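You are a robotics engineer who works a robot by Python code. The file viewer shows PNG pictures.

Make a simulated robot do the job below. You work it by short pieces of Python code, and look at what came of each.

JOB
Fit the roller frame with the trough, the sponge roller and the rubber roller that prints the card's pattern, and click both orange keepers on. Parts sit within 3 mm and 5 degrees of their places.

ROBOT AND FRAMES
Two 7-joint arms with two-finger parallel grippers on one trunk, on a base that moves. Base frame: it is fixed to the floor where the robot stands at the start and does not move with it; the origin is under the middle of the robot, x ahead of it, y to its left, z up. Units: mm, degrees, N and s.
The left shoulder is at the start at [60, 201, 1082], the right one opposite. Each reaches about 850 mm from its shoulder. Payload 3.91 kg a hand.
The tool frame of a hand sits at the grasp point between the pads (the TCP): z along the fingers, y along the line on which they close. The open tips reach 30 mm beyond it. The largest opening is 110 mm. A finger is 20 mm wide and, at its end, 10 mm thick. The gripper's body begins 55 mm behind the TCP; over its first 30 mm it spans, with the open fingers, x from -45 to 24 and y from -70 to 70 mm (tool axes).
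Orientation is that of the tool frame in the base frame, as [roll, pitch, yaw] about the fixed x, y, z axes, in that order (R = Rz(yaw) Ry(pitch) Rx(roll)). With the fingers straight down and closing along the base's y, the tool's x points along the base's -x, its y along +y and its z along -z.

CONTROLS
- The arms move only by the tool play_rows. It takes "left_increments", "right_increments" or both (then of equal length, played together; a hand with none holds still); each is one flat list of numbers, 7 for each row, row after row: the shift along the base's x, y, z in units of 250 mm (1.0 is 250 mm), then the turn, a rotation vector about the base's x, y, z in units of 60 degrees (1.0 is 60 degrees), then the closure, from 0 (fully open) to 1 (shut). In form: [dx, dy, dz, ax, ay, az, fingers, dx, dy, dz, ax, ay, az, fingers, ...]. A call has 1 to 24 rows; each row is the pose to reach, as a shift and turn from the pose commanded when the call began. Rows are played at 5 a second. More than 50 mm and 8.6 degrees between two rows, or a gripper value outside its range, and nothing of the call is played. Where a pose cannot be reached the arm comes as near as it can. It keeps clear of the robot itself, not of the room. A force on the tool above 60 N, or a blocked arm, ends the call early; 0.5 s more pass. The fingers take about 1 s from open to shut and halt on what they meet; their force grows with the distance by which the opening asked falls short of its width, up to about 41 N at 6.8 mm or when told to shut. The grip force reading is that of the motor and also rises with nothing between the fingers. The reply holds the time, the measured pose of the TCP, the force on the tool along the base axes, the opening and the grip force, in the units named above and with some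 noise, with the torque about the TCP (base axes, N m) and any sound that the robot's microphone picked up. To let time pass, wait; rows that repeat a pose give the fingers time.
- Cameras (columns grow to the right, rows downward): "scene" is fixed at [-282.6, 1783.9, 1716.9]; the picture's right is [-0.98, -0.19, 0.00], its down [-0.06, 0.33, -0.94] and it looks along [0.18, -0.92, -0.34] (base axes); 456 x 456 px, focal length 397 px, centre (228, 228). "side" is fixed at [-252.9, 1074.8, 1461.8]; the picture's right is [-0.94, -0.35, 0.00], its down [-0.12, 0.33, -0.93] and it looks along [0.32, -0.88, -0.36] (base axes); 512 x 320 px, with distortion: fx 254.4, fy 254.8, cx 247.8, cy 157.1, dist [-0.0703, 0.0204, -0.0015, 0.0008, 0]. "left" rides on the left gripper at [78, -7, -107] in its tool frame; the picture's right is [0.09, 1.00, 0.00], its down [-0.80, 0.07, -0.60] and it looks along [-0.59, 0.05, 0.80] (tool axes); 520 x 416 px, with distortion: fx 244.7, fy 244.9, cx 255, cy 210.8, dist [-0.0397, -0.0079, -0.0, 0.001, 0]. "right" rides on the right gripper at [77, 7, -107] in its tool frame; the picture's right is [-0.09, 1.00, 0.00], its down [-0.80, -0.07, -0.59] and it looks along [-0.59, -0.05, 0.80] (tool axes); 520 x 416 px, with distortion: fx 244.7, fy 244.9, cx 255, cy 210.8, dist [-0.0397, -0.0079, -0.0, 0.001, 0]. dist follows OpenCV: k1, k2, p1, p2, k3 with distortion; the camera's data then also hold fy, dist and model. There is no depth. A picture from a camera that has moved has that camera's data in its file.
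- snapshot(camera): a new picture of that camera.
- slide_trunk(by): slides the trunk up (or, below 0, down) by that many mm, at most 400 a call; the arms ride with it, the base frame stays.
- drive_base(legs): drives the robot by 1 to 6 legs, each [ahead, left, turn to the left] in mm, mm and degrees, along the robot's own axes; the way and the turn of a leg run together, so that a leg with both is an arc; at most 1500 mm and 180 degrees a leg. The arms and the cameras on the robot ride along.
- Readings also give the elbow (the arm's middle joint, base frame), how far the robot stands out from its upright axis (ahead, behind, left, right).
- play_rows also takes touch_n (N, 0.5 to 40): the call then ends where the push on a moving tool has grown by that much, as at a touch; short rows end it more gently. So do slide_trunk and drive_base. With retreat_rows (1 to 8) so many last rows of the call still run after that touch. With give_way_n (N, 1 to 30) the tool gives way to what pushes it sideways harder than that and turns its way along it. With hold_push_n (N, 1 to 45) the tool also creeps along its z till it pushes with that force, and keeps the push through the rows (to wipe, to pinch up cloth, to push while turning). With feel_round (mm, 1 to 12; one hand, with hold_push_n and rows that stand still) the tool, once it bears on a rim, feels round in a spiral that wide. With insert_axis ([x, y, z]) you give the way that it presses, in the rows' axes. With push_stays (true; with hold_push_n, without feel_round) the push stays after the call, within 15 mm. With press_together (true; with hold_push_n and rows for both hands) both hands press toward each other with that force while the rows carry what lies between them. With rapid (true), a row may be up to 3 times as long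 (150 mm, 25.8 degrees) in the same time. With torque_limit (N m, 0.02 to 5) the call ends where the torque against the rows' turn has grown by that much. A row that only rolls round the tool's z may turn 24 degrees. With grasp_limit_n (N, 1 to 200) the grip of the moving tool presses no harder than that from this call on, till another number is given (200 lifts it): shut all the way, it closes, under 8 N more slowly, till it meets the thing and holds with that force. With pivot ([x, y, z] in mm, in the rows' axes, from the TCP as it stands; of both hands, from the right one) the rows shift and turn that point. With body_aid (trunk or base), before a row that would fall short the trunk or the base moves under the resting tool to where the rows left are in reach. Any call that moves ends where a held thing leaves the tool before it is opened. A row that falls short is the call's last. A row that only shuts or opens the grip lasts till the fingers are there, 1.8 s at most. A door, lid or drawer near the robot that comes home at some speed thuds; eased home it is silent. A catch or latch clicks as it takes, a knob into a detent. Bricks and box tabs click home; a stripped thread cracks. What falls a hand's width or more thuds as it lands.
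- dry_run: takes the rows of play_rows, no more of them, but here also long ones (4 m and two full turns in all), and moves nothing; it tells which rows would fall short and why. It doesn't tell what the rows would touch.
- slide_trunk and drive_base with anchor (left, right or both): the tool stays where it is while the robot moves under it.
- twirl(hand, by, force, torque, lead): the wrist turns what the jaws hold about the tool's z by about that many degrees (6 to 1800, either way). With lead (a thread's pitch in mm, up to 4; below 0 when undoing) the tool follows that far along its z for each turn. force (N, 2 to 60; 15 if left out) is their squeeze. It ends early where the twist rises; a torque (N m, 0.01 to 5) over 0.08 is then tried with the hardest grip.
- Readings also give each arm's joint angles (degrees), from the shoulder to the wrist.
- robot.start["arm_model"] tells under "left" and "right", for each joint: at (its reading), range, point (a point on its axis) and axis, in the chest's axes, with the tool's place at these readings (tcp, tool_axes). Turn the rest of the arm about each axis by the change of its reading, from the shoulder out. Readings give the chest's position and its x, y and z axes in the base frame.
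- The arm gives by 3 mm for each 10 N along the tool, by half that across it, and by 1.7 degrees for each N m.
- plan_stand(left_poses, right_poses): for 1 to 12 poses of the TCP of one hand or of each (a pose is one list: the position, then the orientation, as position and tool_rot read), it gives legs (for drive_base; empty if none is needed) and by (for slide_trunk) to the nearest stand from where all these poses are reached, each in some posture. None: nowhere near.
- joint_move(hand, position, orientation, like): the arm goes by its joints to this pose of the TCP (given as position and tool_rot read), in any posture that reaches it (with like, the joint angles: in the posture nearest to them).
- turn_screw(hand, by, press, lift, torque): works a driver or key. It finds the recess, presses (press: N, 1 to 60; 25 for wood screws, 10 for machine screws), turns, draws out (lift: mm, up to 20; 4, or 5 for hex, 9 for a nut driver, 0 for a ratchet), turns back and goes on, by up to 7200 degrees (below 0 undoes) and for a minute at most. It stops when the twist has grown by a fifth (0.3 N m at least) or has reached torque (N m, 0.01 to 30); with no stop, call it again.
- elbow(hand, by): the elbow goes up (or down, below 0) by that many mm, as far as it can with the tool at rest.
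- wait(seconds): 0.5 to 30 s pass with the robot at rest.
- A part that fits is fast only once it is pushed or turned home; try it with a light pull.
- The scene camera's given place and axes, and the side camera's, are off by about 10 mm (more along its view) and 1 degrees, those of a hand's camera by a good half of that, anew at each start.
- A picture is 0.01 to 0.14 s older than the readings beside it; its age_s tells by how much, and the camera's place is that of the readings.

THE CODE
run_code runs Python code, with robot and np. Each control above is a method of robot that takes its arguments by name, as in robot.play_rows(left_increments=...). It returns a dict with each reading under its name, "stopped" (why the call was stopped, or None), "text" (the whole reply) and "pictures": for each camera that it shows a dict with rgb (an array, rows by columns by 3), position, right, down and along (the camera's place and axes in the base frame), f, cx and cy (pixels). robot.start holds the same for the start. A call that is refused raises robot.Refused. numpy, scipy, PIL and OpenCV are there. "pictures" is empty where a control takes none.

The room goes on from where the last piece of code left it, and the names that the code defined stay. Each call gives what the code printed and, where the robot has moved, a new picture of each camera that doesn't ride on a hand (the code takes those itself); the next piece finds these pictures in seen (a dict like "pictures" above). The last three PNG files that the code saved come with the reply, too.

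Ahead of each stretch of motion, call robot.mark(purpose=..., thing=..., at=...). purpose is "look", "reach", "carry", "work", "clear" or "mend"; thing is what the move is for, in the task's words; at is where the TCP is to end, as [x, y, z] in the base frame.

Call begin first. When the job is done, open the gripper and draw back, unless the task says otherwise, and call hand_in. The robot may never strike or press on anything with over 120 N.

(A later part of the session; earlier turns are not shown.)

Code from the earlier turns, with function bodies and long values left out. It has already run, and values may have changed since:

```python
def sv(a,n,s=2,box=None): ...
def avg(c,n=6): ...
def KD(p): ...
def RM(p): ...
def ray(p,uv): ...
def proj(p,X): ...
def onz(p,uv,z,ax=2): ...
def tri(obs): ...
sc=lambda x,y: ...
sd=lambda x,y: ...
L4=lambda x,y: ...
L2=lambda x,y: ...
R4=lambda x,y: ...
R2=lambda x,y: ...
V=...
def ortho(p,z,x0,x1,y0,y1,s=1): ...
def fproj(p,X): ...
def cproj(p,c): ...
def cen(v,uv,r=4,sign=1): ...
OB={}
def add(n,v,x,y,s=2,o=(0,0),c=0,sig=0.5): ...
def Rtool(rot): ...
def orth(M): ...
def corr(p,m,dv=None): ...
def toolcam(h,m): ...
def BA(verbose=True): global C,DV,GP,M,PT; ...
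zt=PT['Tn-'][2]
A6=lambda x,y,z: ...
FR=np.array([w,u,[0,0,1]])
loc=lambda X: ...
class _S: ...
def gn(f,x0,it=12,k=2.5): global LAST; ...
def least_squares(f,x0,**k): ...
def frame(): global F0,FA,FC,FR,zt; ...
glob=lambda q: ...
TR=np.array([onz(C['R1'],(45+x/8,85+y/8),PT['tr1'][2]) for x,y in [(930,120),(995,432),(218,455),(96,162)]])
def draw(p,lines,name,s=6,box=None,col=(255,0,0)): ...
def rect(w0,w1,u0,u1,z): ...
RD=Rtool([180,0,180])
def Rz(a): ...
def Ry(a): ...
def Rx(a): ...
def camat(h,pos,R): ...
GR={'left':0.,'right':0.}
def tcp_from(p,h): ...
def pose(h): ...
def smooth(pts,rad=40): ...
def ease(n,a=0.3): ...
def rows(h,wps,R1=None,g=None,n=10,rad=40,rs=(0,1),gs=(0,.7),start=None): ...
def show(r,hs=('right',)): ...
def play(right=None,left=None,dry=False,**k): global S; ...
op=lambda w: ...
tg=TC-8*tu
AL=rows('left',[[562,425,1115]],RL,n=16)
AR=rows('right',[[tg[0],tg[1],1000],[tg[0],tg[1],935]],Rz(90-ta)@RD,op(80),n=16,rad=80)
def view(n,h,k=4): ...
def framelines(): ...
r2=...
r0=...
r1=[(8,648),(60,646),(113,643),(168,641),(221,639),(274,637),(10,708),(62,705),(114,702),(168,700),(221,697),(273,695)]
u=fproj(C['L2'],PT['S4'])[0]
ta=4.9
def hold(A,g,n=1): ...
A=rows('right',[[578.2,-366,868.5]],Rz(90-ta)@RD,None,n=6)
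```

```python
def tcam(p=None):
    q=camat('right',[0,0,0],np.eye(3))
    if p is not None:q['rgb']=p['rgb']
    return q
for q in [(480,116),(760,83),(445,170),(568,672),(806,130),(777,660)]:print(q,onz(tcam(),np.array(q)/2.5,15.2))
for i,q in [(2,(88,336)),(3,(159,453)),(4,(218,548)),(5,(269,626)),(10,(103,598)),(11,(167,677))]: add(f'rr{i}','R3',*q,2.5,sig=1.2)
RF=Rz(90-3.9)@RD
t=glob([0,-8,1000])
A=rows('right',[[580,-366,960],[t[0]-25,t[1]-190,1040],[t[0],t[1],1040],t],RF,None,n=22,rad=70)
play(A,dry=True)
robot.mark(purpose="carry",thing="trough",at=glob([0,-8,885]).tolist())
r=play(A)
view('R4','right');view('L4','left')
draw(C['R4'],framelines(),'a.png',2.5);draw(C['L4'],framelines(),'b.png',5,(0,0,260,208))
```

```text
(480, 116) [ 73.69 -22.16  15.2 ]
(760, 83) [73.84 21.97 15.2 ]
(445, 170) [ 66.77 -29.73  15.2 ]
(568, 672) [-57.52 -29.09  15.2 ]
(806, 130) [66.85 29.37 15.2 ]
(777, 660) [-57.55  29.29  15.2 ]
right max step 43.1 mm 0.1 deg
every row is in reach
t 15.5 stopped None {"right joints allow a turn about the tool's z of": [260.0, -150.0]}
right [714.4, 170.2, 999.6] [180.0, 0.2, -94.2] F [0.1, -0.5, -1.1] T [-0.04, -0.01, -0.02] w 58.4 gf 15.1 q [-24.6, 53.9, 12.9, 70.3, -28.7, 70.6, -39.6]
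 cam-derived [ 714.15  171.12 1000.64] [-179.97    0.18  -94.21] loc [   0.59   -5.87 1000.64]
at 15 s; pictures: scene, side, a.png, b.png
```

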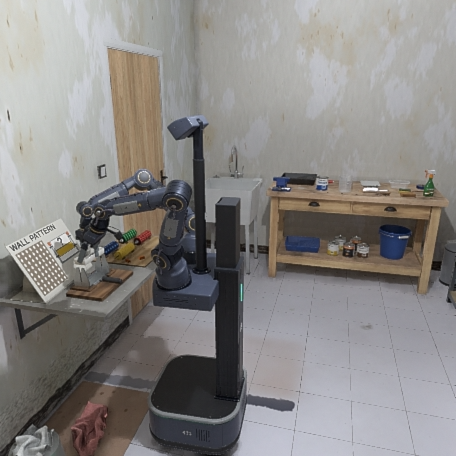

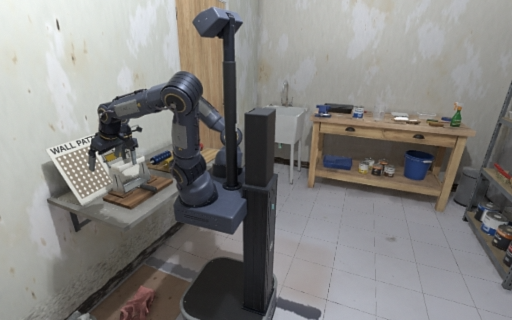

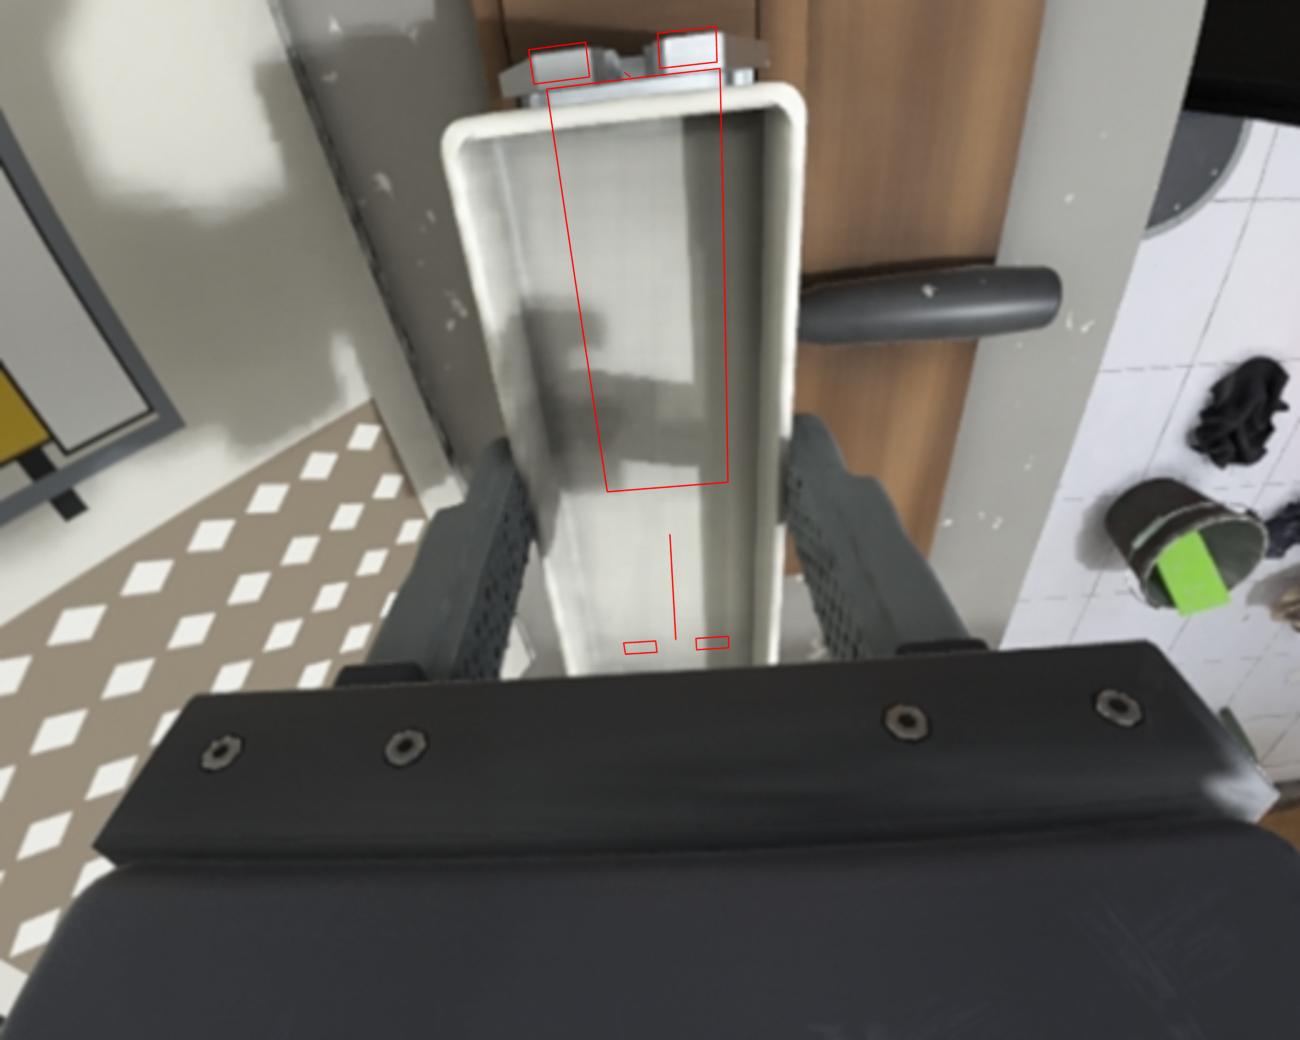

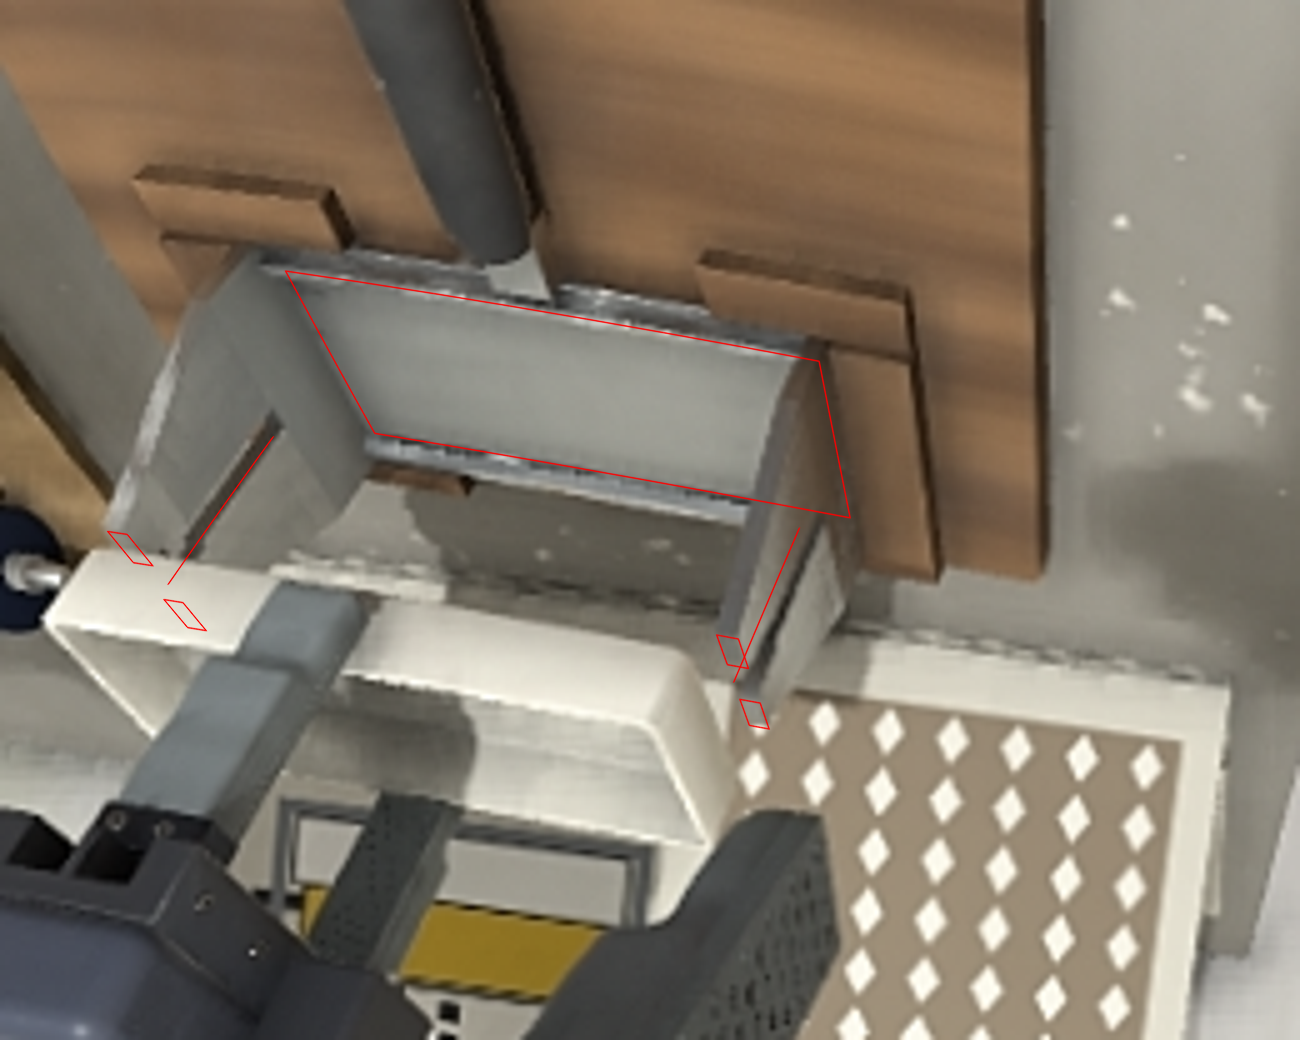

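```python
sv(C['R4'],'a.png',10,(190,0,320,60))
def troughlines(p,R):
    L=[rect(73.6,-90.4,-29.3,29.3,z) for z in(15.2,41.7)]
    return [p+np.array(l)@R.T for l in L]
p,R=pose('right')
draw(C['L4'],troughlines(p,R),'b.png',8,(0,90,170,190))
```

```text
at 15 s; pictures: a.png, b.png
```

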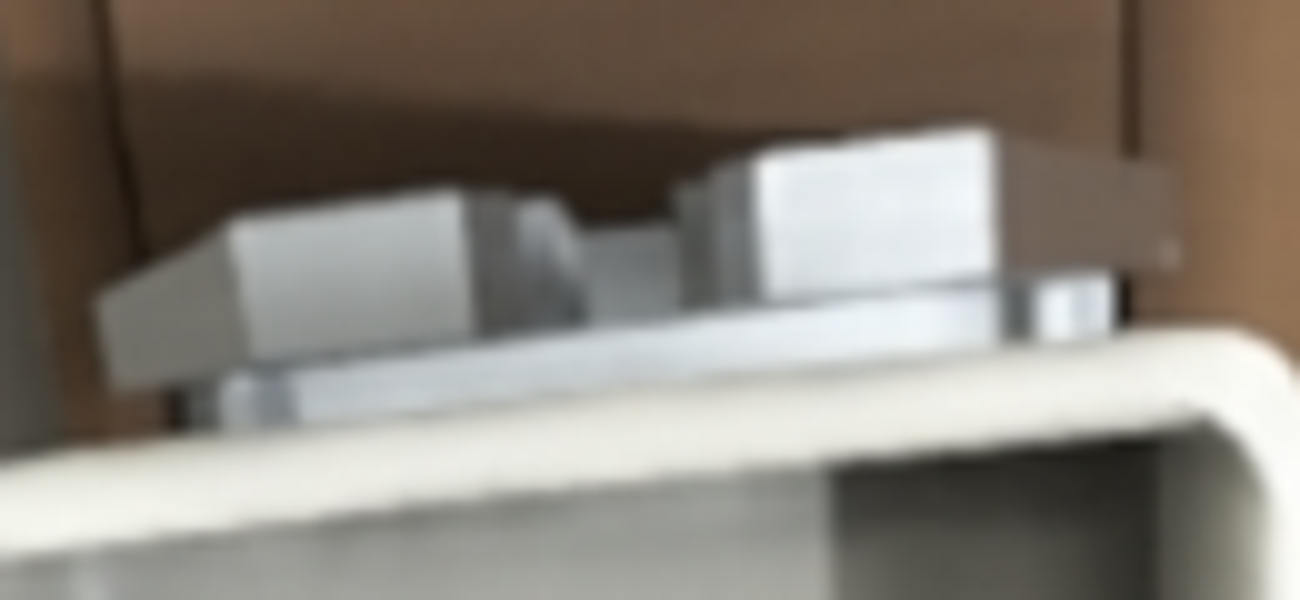

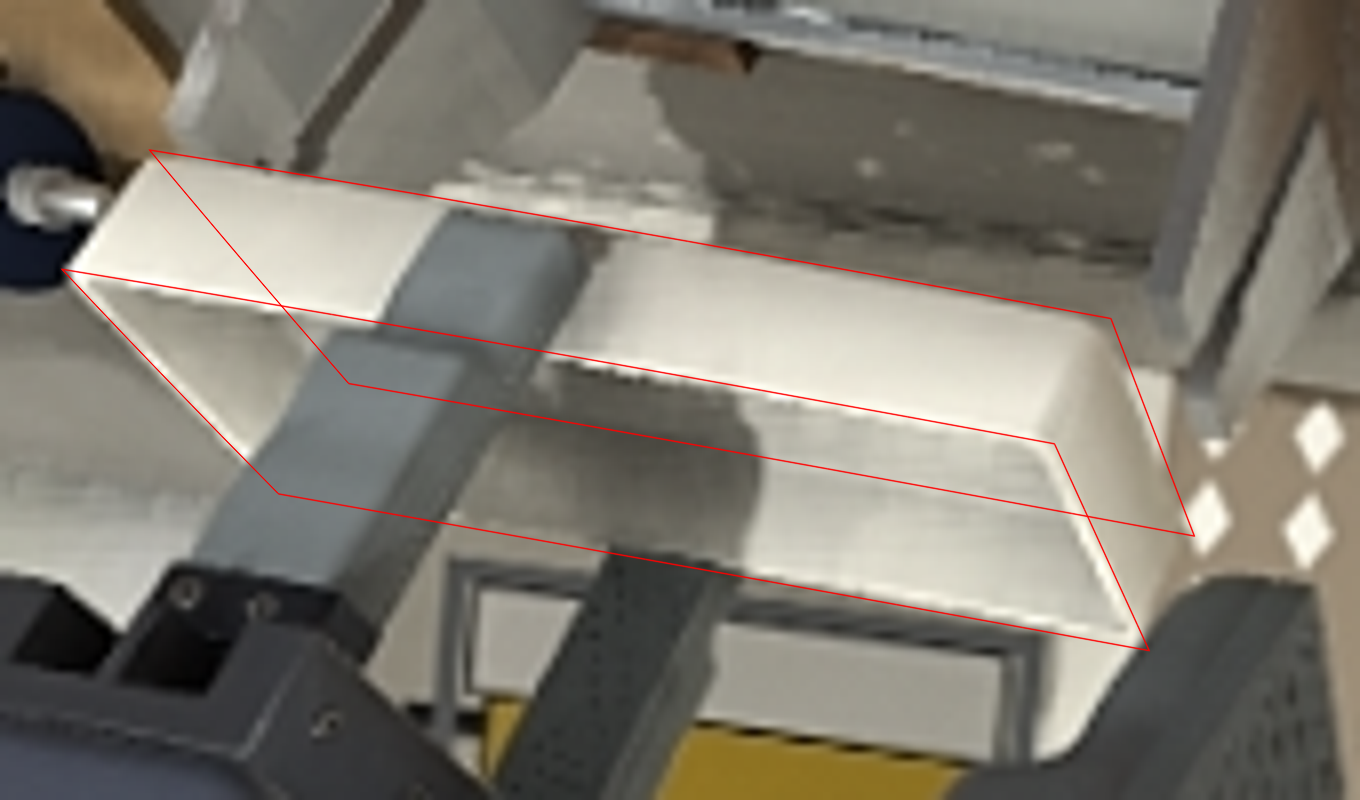

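```python
Z=lambda x,y:(190+x/10,y/10)
Q=np.array([onz(tcam(),Z(*q),1000.1-zt) for q in [(229,223),(459,191),(471,333),(247,364),(753,155),(989,128),(996,270),(762,300)]]);print(Q,Q.mean(0))
for q,z in [((580,235),882),((678,222),882),((585,322),882),((682,310),882),((295,372),843),((1000,285),843),((255,378),852),((1035,282),852),((222,382),852),((1080,277),852),((560,200),925),((675,187),925),((515,203),930),((715,180),930)]:print(q,onz(tcam(),Z(*q),1000.1-z))
add('Tf-','R4',351,278,10,(190,0),sig=.3);add('Tn-','R4',875,213,10,(190,0),sig=.3)
add('hs','R4',929,291,2.5,c=4)
for i,q in enumerate([(411,531)]):add(f'cd{i+3}','R4',*q,2.5,sig=.8)
for n in ['Sx5','Sx6','S3']:
    u=fproj(C['R4'],PT[n])[0];add(n,'R4',*u,1,c=5);print(n,u,OB[n]['R4'])
BA(False);frame();print(DV['R4'])
```

```text
[[ 82.73 -18.09  54.66]
 [ 82.85  -6.23  54.66]
 [ 76.71  -6.42  54.66]
 [ 76.55 -18.26  54.66]
 [ 82.91   8.69  54.66]
 [ 82.98  20.53  54.66]
 [ 76.92  20.74  54.66]
 [ 76.69   8.71  54.66]] [79.79  1.21 54.66]
(580, 235) [ 82.75  -2.12 118.1 ]
(678, 222) [ 82.85   4.96 118.1 ]
(585, 322) [ 77.43  -2.32 118.1 ]
(682, 310) [ 77.49   4.79 118.1 ]
(295, 372) [ 76.83 -28.97 157.1 ]
(1000, 285) [ 77.35  32.15 157.1 ]
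(255, 378) [ 76.68 -31.24 148.1 ]
(1035, 282) [ 77.22  34.04 148.1 ]
(222, 382) [ 76.69 -34.06 148.1 ]
(1080, 277) [ 77.26  37.74 148.1 ]
(560, 200) [82.93 -1.87 75.1 ]
(675, 187) [82.91  4.75 75.1 ]
(515, 203) [82.8  -4.22 70.1 ]
(715, 180) [82.79  6.97 70.1 ]
Sx5 [153.28  70.7 ] (array([153.53,  72.76]), 0.3)
Sx6 [183.44 120.98] (array([183.97, 123.19]), 0.3)
S3 [419.54 123.09] (array([419.6 , 122.89]), 0.3)
cost 62.69314546556304 247 g [ 23.56  45.05  24.73 -64.06   9.56  -9.02  28.82]
left [ 0.04 -0.21 -0.56  0.29 -0.44 -1.02 -0.2 ]
right [-0.27  0.52 -0.   -2.49 -2.19  7.41  0.18]
scene [-0.99  0.16  0.11 -0.92 -0.03 -9.16 -0.03]
side [ 0.27 -0.02 -0.    3.5   1.7   5.33  0.  ]
L0 rms 0.29 []
R0 rms 0.25 []
L1 rms 0.16 []
R1 rms 0.30 [('rr6', [0.4, -1.4])]
sc rms 0.28 []
sd rms 0.16 []
R2 rms 0.20 []
L2 rms 0.19 []
R3 rms 0.32 []
R4 rms 0.27 []
gleft rms 0.36 []
gright rms 0.28 []
[713.49 177.42 946.33] 3.903828455668954
[-0.05  0.01 -0.09  0.43 -0.64 -0.14]
at 15 s; pictures: none, as the robot has not moved
```

```python
def rel(steps,g=None,yaw=0,rv=None):
    # steps: cumulative (w,u,z) in frame axes
    g=GR['right'] if g is None else g
    rv=np.array([0,0,yaw],float) if rv is None else np.array(rv,float)@FR
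    return np.array([np.r_[np.array(s,float)@FR/250,rv/60,g] for s in steps])
A=rel([[-1.8,-1.5,-z] for z in np.linspace(5,119,24)],yaw=0.35)
r=play(A,touch_n=4)
view('R5','right');view('L5','left')
sv(C['R5'],'a.png',2.5);sv(C['L5'],'b.png',5,(0,0,260,208))
```

```text
t 20.9 stopped stopped in row 24 (right hand): the force on the tool changed by as much as was asked; the commanded pose now lies on the row's line, as far along as the tool got {"right joints allow a turn about the tool's z of": [260.0, -150.0], 'stopped in row 24 (right hand)': "the force on the tool changed by as much as was asked; the commanded pose now lies on the row's line, as far along as the tool got"}
right [713.5, 168.8, 886.3] [-179.9, 0.0, -93.8] F [-0.2, -0.1, -0.7] T [-0.02, -0.04, 0.0] w 58.4 gf 14.9 q [-22.2, 63.0, 9.7, 75.2, -32.2, 56.4, -37.5]
 cam-derived [711.96 168.82 887.82] [-179.99    0.01  -93.74] loc [ -0.94  -8.68 887.82]
at 21 s; pictures: scene, side, a.png, b.png
```

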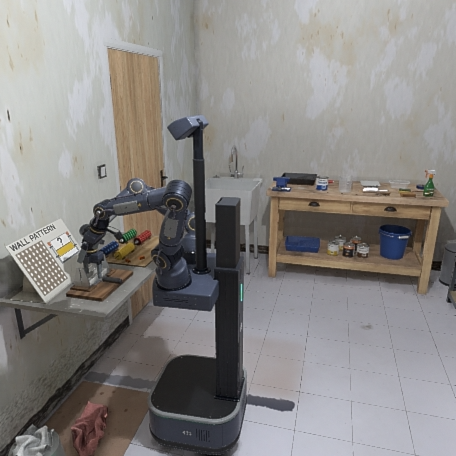

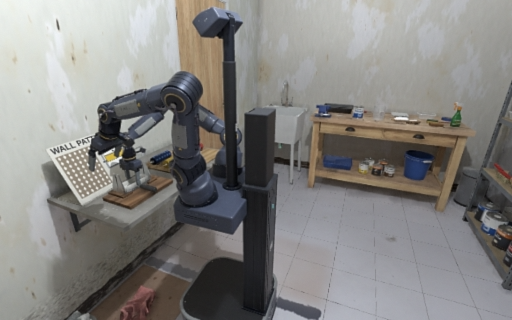

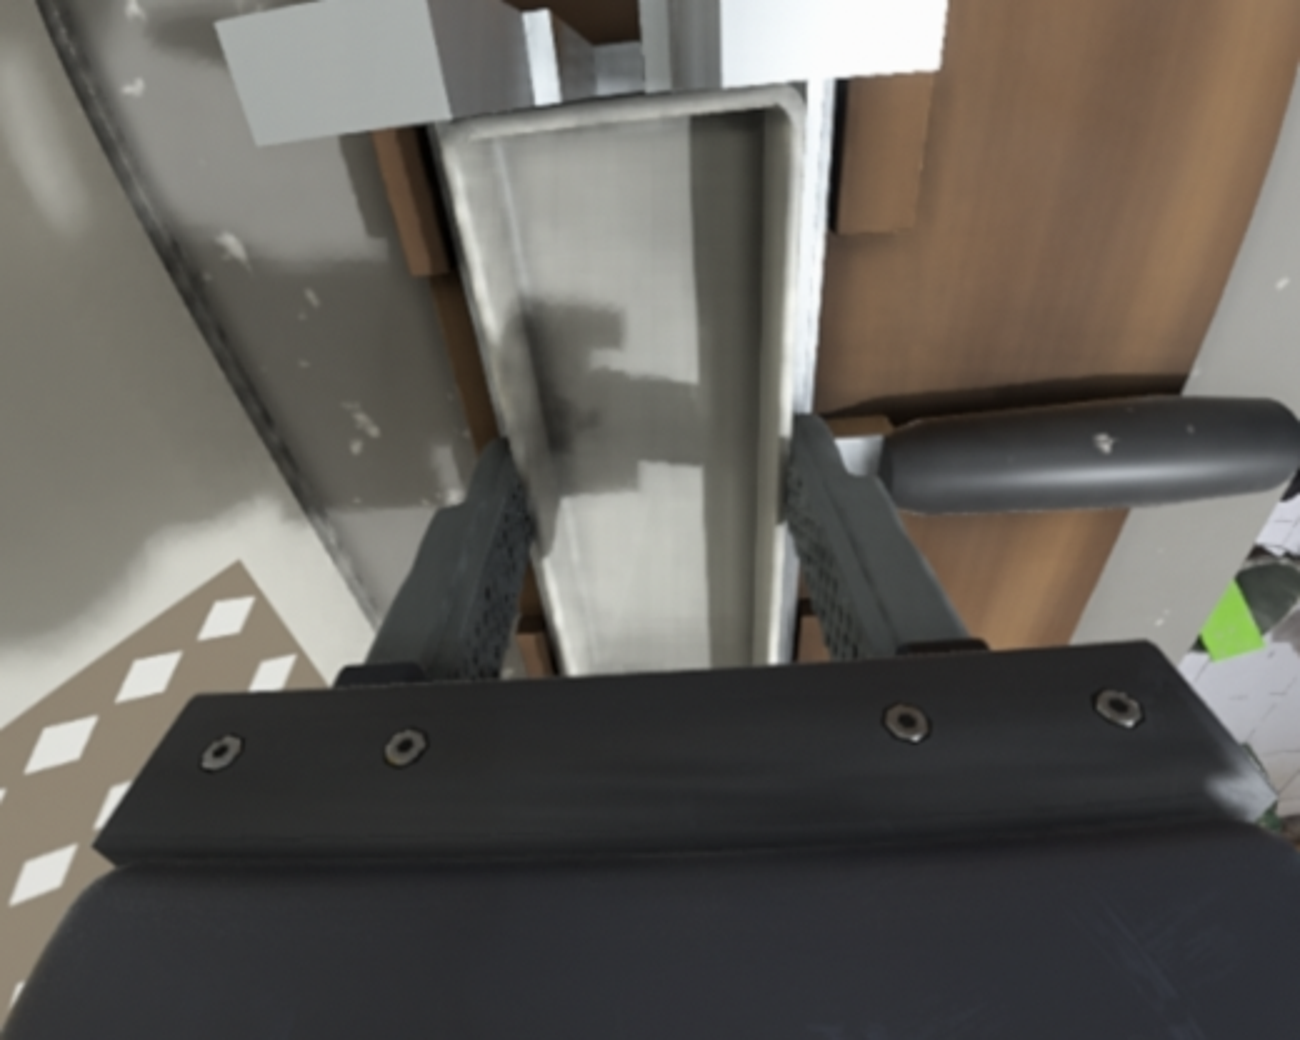

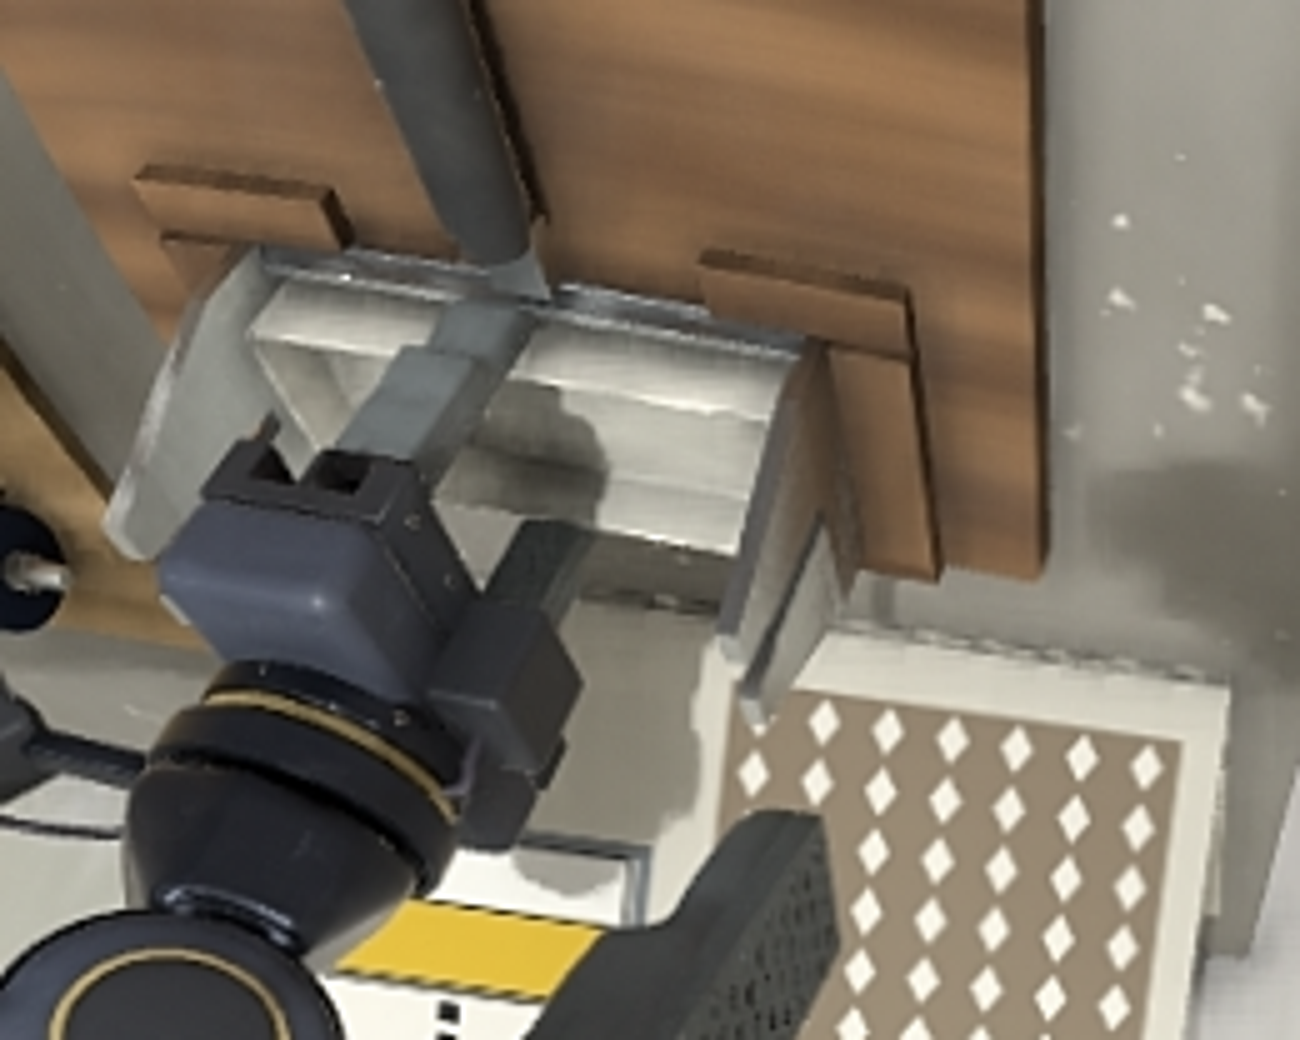

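```python
for z in(-58,-60,-62):print(z,[onz(tcam(),np.array(q)/2.5,z)[:2] for q in [(257,146),(451,119),(722,85),(940,70)]])
YC=(PT['yt+']+PT['yt-'])/2;d=PT['yt+']-PT['yt-'];print(YC,np.degrees(np.arctan2(d[0],d[1])),np.linalg.norm(d))
yg=YC-12*FR[1]
robot.mark(purpose="clear",thing="trough",at=glob([-1,-8.5,1000]).tolist())
r=play(rel([[0,0,-0.7]],op(76)))
view('R6','right');sv(C['R6'],'c.png',2)
print(r['right_gripper_width'])
```

```text
-58 [array([ 74.77, -19.45]), array([74.67, -7.3 ]), array([74.76,  8.42]), array([74.58, 20.7 ])]
-60 [array([ 74.78, -18.33]), array([74.68, -6.77]), array([74.77,  8.21]), array([74.6, 19.9])]
-62 [array([ 74.79, -17.22]), array([74.7 , -6.23]), array([74.78,  8.  ]), array([74.62, 19.11])]
[ 711.35 -183.99  853.96] 4.009570356555483 196.45311878630847
t 21.7 stopped None {"right joints allow a turn about the tool's z of": [260.0, -150.0]}
right [712.7, 169.8, 886.1] [180.0, 0.0, -93.8] F [-0.8, 0.1, 0.1] T [0.01, -0.01, -0.01] w 76.2 gf 0.1 q [-22.3, 63.2, 9.7, 75.1, -32.2, 56.5, -37.5]
 cam-derived [712.24 169.75 886.14] [179.9   -0.03 -93.74] loc [ -0.72  -7.73 886.14]
76.2
at 22 s; pictures: scene, side, c.png
```

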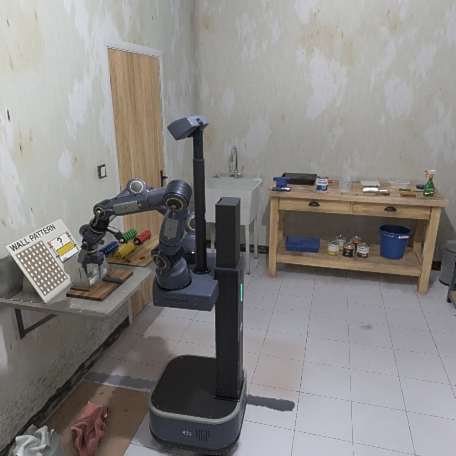

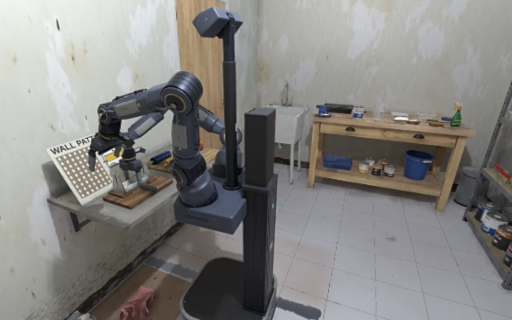

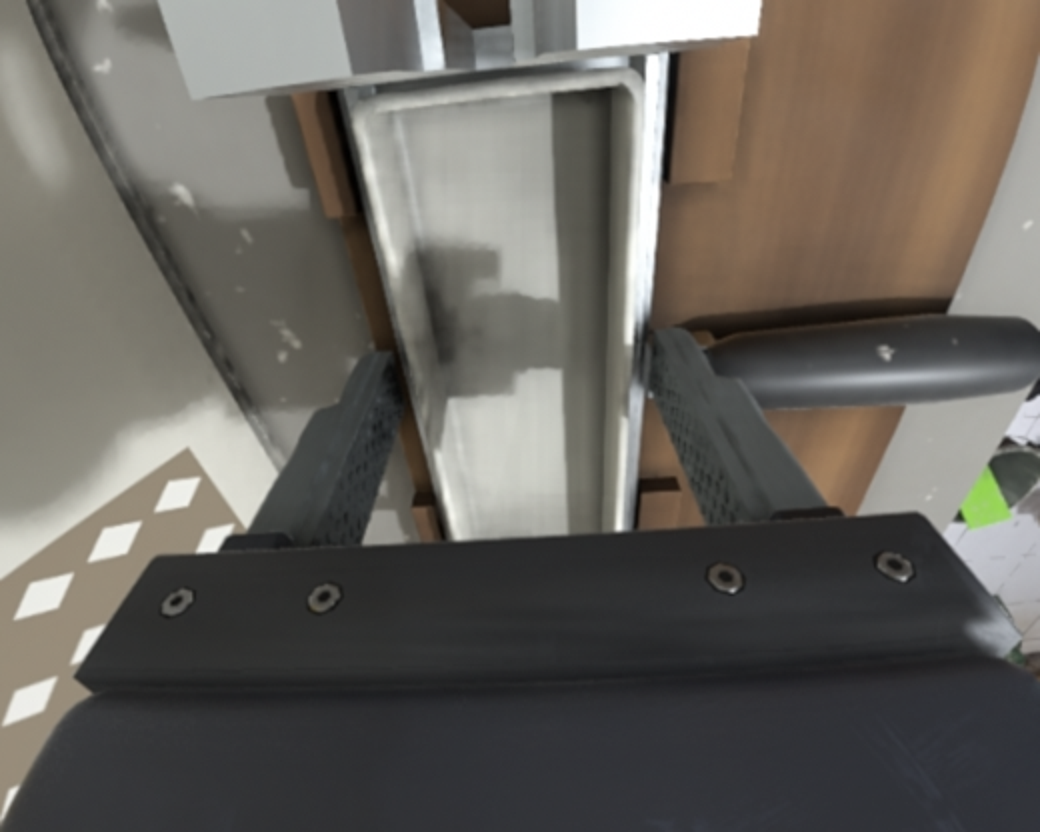

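```python
robot.mark(purpose="reach",thing="sponge roller",at=[float(yg[0]),float(yg[1]),874])
p,R=pose('right')
A=rows('right',[[p[0],p[1],1015],[yg[0],yg[1],1015],[yg[0],yg[1],935]],Rz(90-4.0)@RD,None,n=18,rad=55)
r=play(A)
view('R7','right');view('L7','left')
draw(C['R7'],[[PT['yt+'],PT['yt-']]],'a.png',2.5);draw(C['L7'],framelines()[1:]+[glob(rect(-29.3,29.3,-82,82,870.5))],'b.png',6,(0,20,200,160))
```

```text
right max step 42.5 mm 0.0 deg
t 26.0 stopped None {"right joints allow a turn about the tool's z of": [310.0, -110.0]}
right [711.7, -197.4, 934.2] [180.0, 0.0, -93.8] F [-0.6, 0.0, 1.0] T [0.03, -0.02, 0.0] w 76.2 gf 0.0 q [15.3, 36.7, 6.4, 88.1, -29.0, 55.3, -80.0]
 cam-derived [ 710.41 -197.65  933.75] [179.95  -0.03 -93.72] loc [  22.47 -374.41  933.75]
at 26 s; pictures: scene, side, a.png, b.png
```

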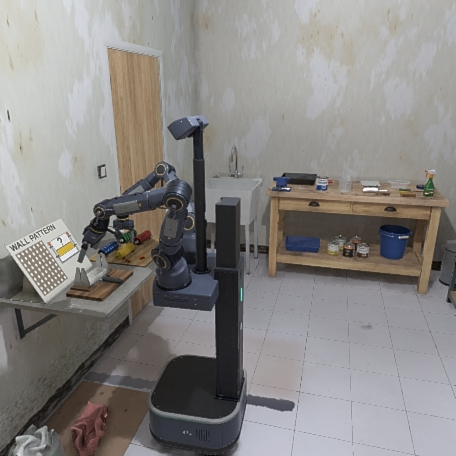

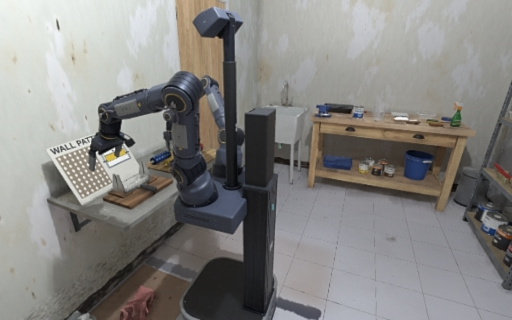

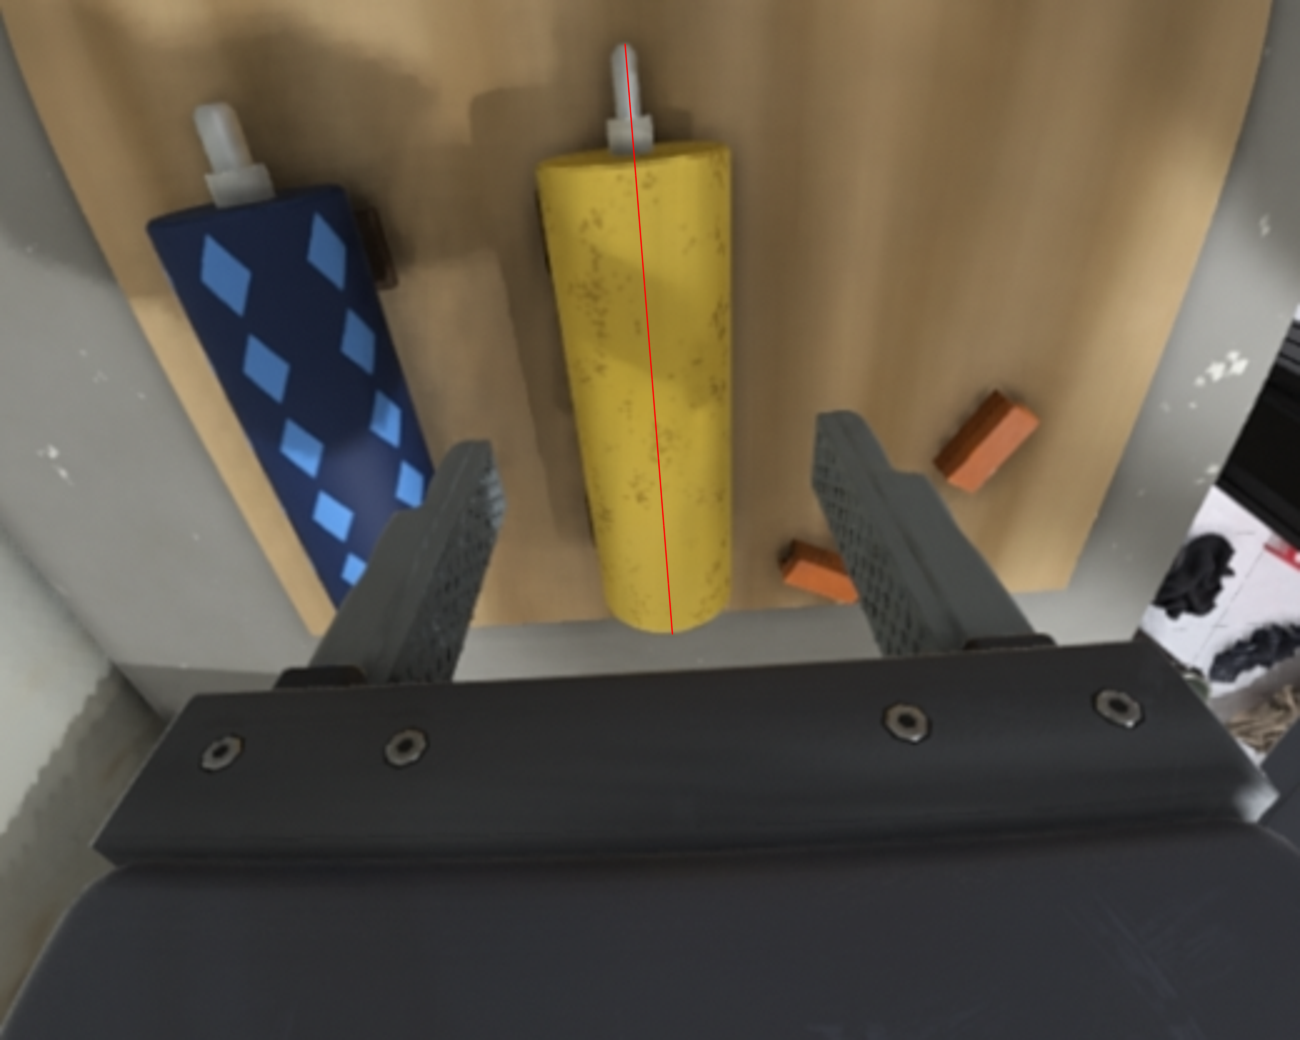

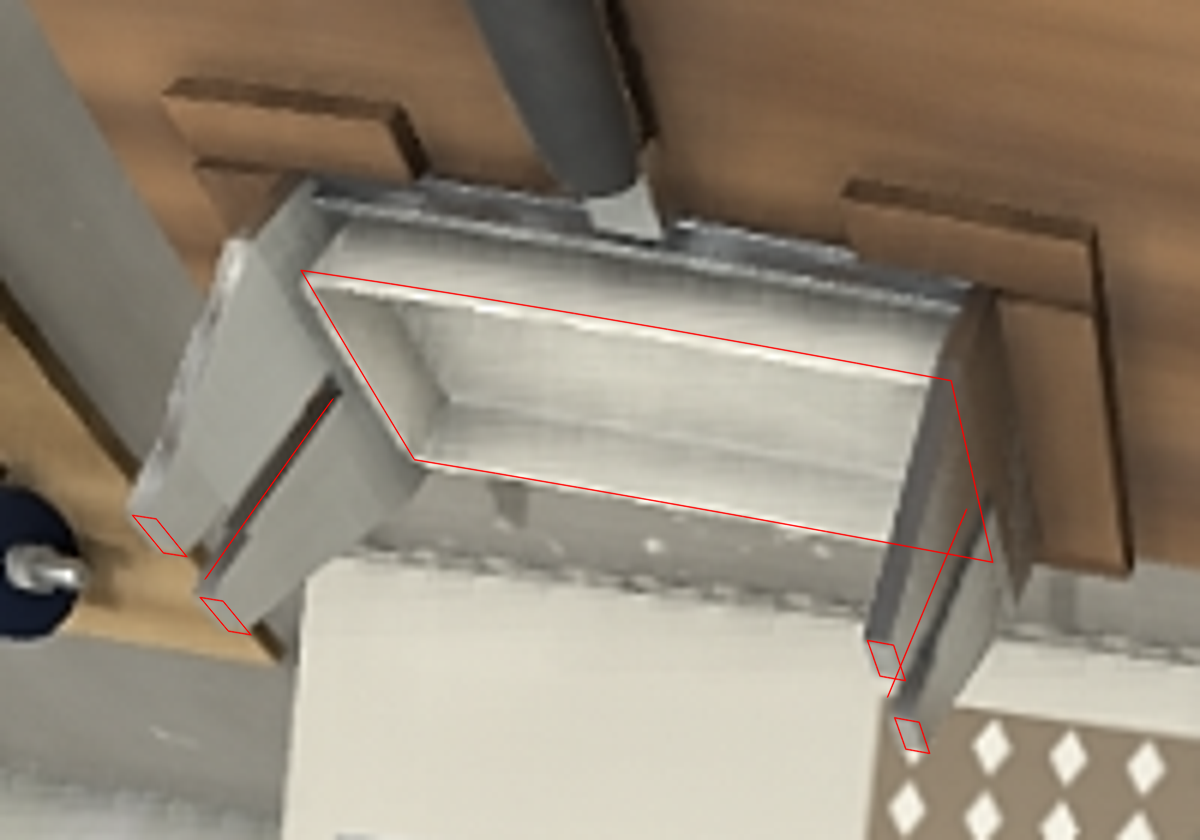

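```python
for q in [(625,44),(630,117),(607,120),(653,116),(614,80),(639,80),(537,170),(730,148),(605,595),(732,590),(213,104),(237,170),(207,176),(268,165),(199,135),(241,130)]:print(q,onz(tcam(),np.array(q)/2.5,80.5))
for n,q in [('bd4',(359,343)),('bd3',(386,419)),('bd9',(267,370)),('bd8',(302,449)),('bd7',(333,515))]:add(n,'R7',*q,2.5,sig=.6)
add('yt-','R7',625,44,2.5,sig=.7);add('t1','R7',1067,587,2.5,sig=.7);add('kA','R7',993,448,2.5,sig=.6)
add('bt-','R7',213,104,2.5,sig=.7);add('bt-','R1',160,990,7,(170,90),sig=.7)
BA(False);frame()
for n in ['t1','kA','kB','yt+','yt-','bt+','bt-']:print(n,PT[n])
sv(C['R7'],'a.png',10,(300,145,430,250))
```

```text
(625, 44) [84.4   0.46 80.5 ]
(630, 117) [69.37  0.16 80.5 ]
(607, 120) [69.28 -5.61 80.5 ]
(653, 116) [69.04  5.86 80.5 ]
(614, 80) [77.47 -2.93 80.5 ]
(639, 80) [76.89  3.09 80.5 ]
(537, 170) [ 60.01 -25.02  80.5 ]
(730, 148) [60.28 24.8  80.5 ]
(605, 595) [-88.59 -25.83  80.5 ]
(732, 590) [-90.34  24.43  80.5 ]
(213, 104) [  84.8  -104.29   80.5 ]
(237, 170) [  69.41 -104.44   80.5 ]
(207, 176) [  69.19 -113.39   80.5 ]
(268, 165) [ 69.41 -95.5   80.5 ]
(199, 135) [  78.71 -111.15   80.5 ]
(241, 130) [ 78.15 -99.37  80.5 ]
cost 65.05328574619033 264 g [ 23.72  44.9   24.65 -64.21   9.55  -9.02  28.82]
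left [ 0.02 -0.2  -0.56  0.33 -0.4  -1.02 -0.19]
right [-0.28  0.52 -0.01 -2.5  -2.16  7.38  0.2 ]
scene [-0.97  0.16  0.08 -0.84 -0.07 -9.49 -0.03]
side [ 0.3  -0.03 -0.03  3.62  1.59  5.15  0.  ]
L0 rms 0.30 []
R0 rms 0.26 []
L1 rms 0.17 []
R1 rms 0.30 [('rr6', [0.4, -1.4])]
sc rms 0.28 []
sd rms 0.17 []
R2 rms 0.19 []
L2 rms 0.19 []
R3 rms 0.33 []
R4 rms 0.28 []
R7 rms 0.14 []
gleft rms 0.36 []
gright rms 0.29 []
[713.46 177.37 946.21] 3.9160992731676463
t1 [537.67 -57.24 826.29]
kA [ 593.57 -147.1   840.47]
kB [652.29 -93.03 840.5 ]
yt+ [718.13 -86.11 853.76]
yt- [ 704.66 -281.7   853.75]
bt+ [821.86 -93.65 854.75]
bt- [ 808.06 -288.63  855.72]
at 26 s; pictures: a.png
```

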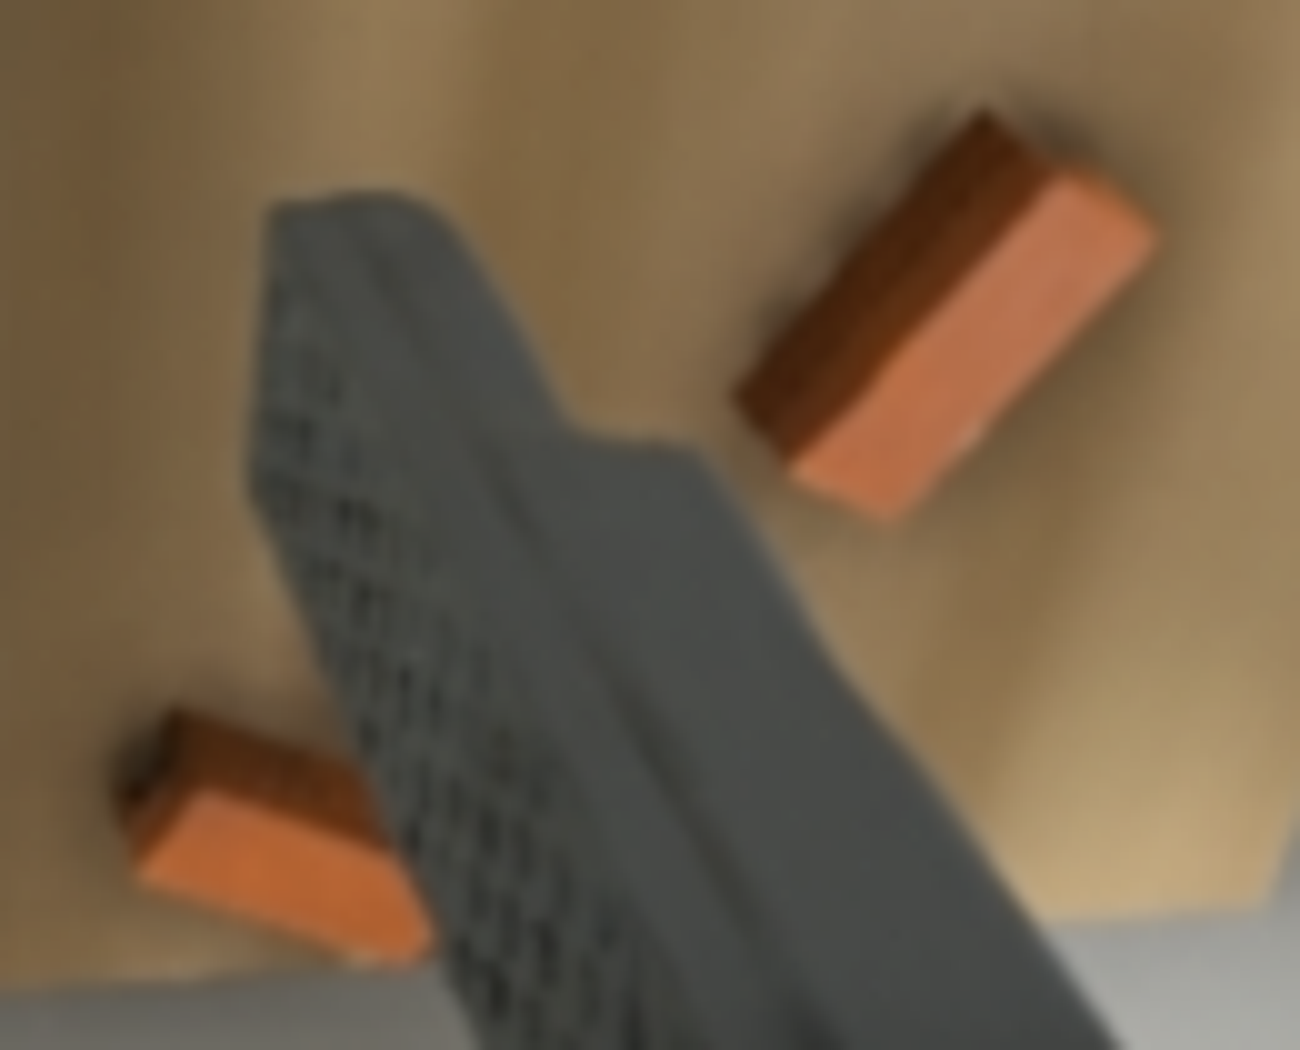

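```python
A=rel([[0.2*e,0,-58.5*e] for e in ease(6)],yaw=-0.3)
r=play(hold(A,1),grasp_limit_n=16)
view('R8','right');sv(C['R8'],'a.png',2.5);sv(C['R8'],'b.png',10,(185,0,320,70))
```

```text
t 29.5 stopped None {"right joints allow a turn about the tool's z of": [310.0, -110.0]}
right [711.0, -196.9, 875.9] [179.9, 0.1, -94.3] F [-0.4, -0.6, -0.1] T [0.05, 0.0, -0.02] w 49.1 gf 14.5 q [16.4, 42.9, 4.6, 89.0, -31.1, 47.8, -78.1]
 cam-derived [ 710.52 -197.09  876.38] [179.98   0.06 -94.19] loc [  22.64 -373.78  876.38]
at 30 s; pictures: scene, side, a.png, b.png
```

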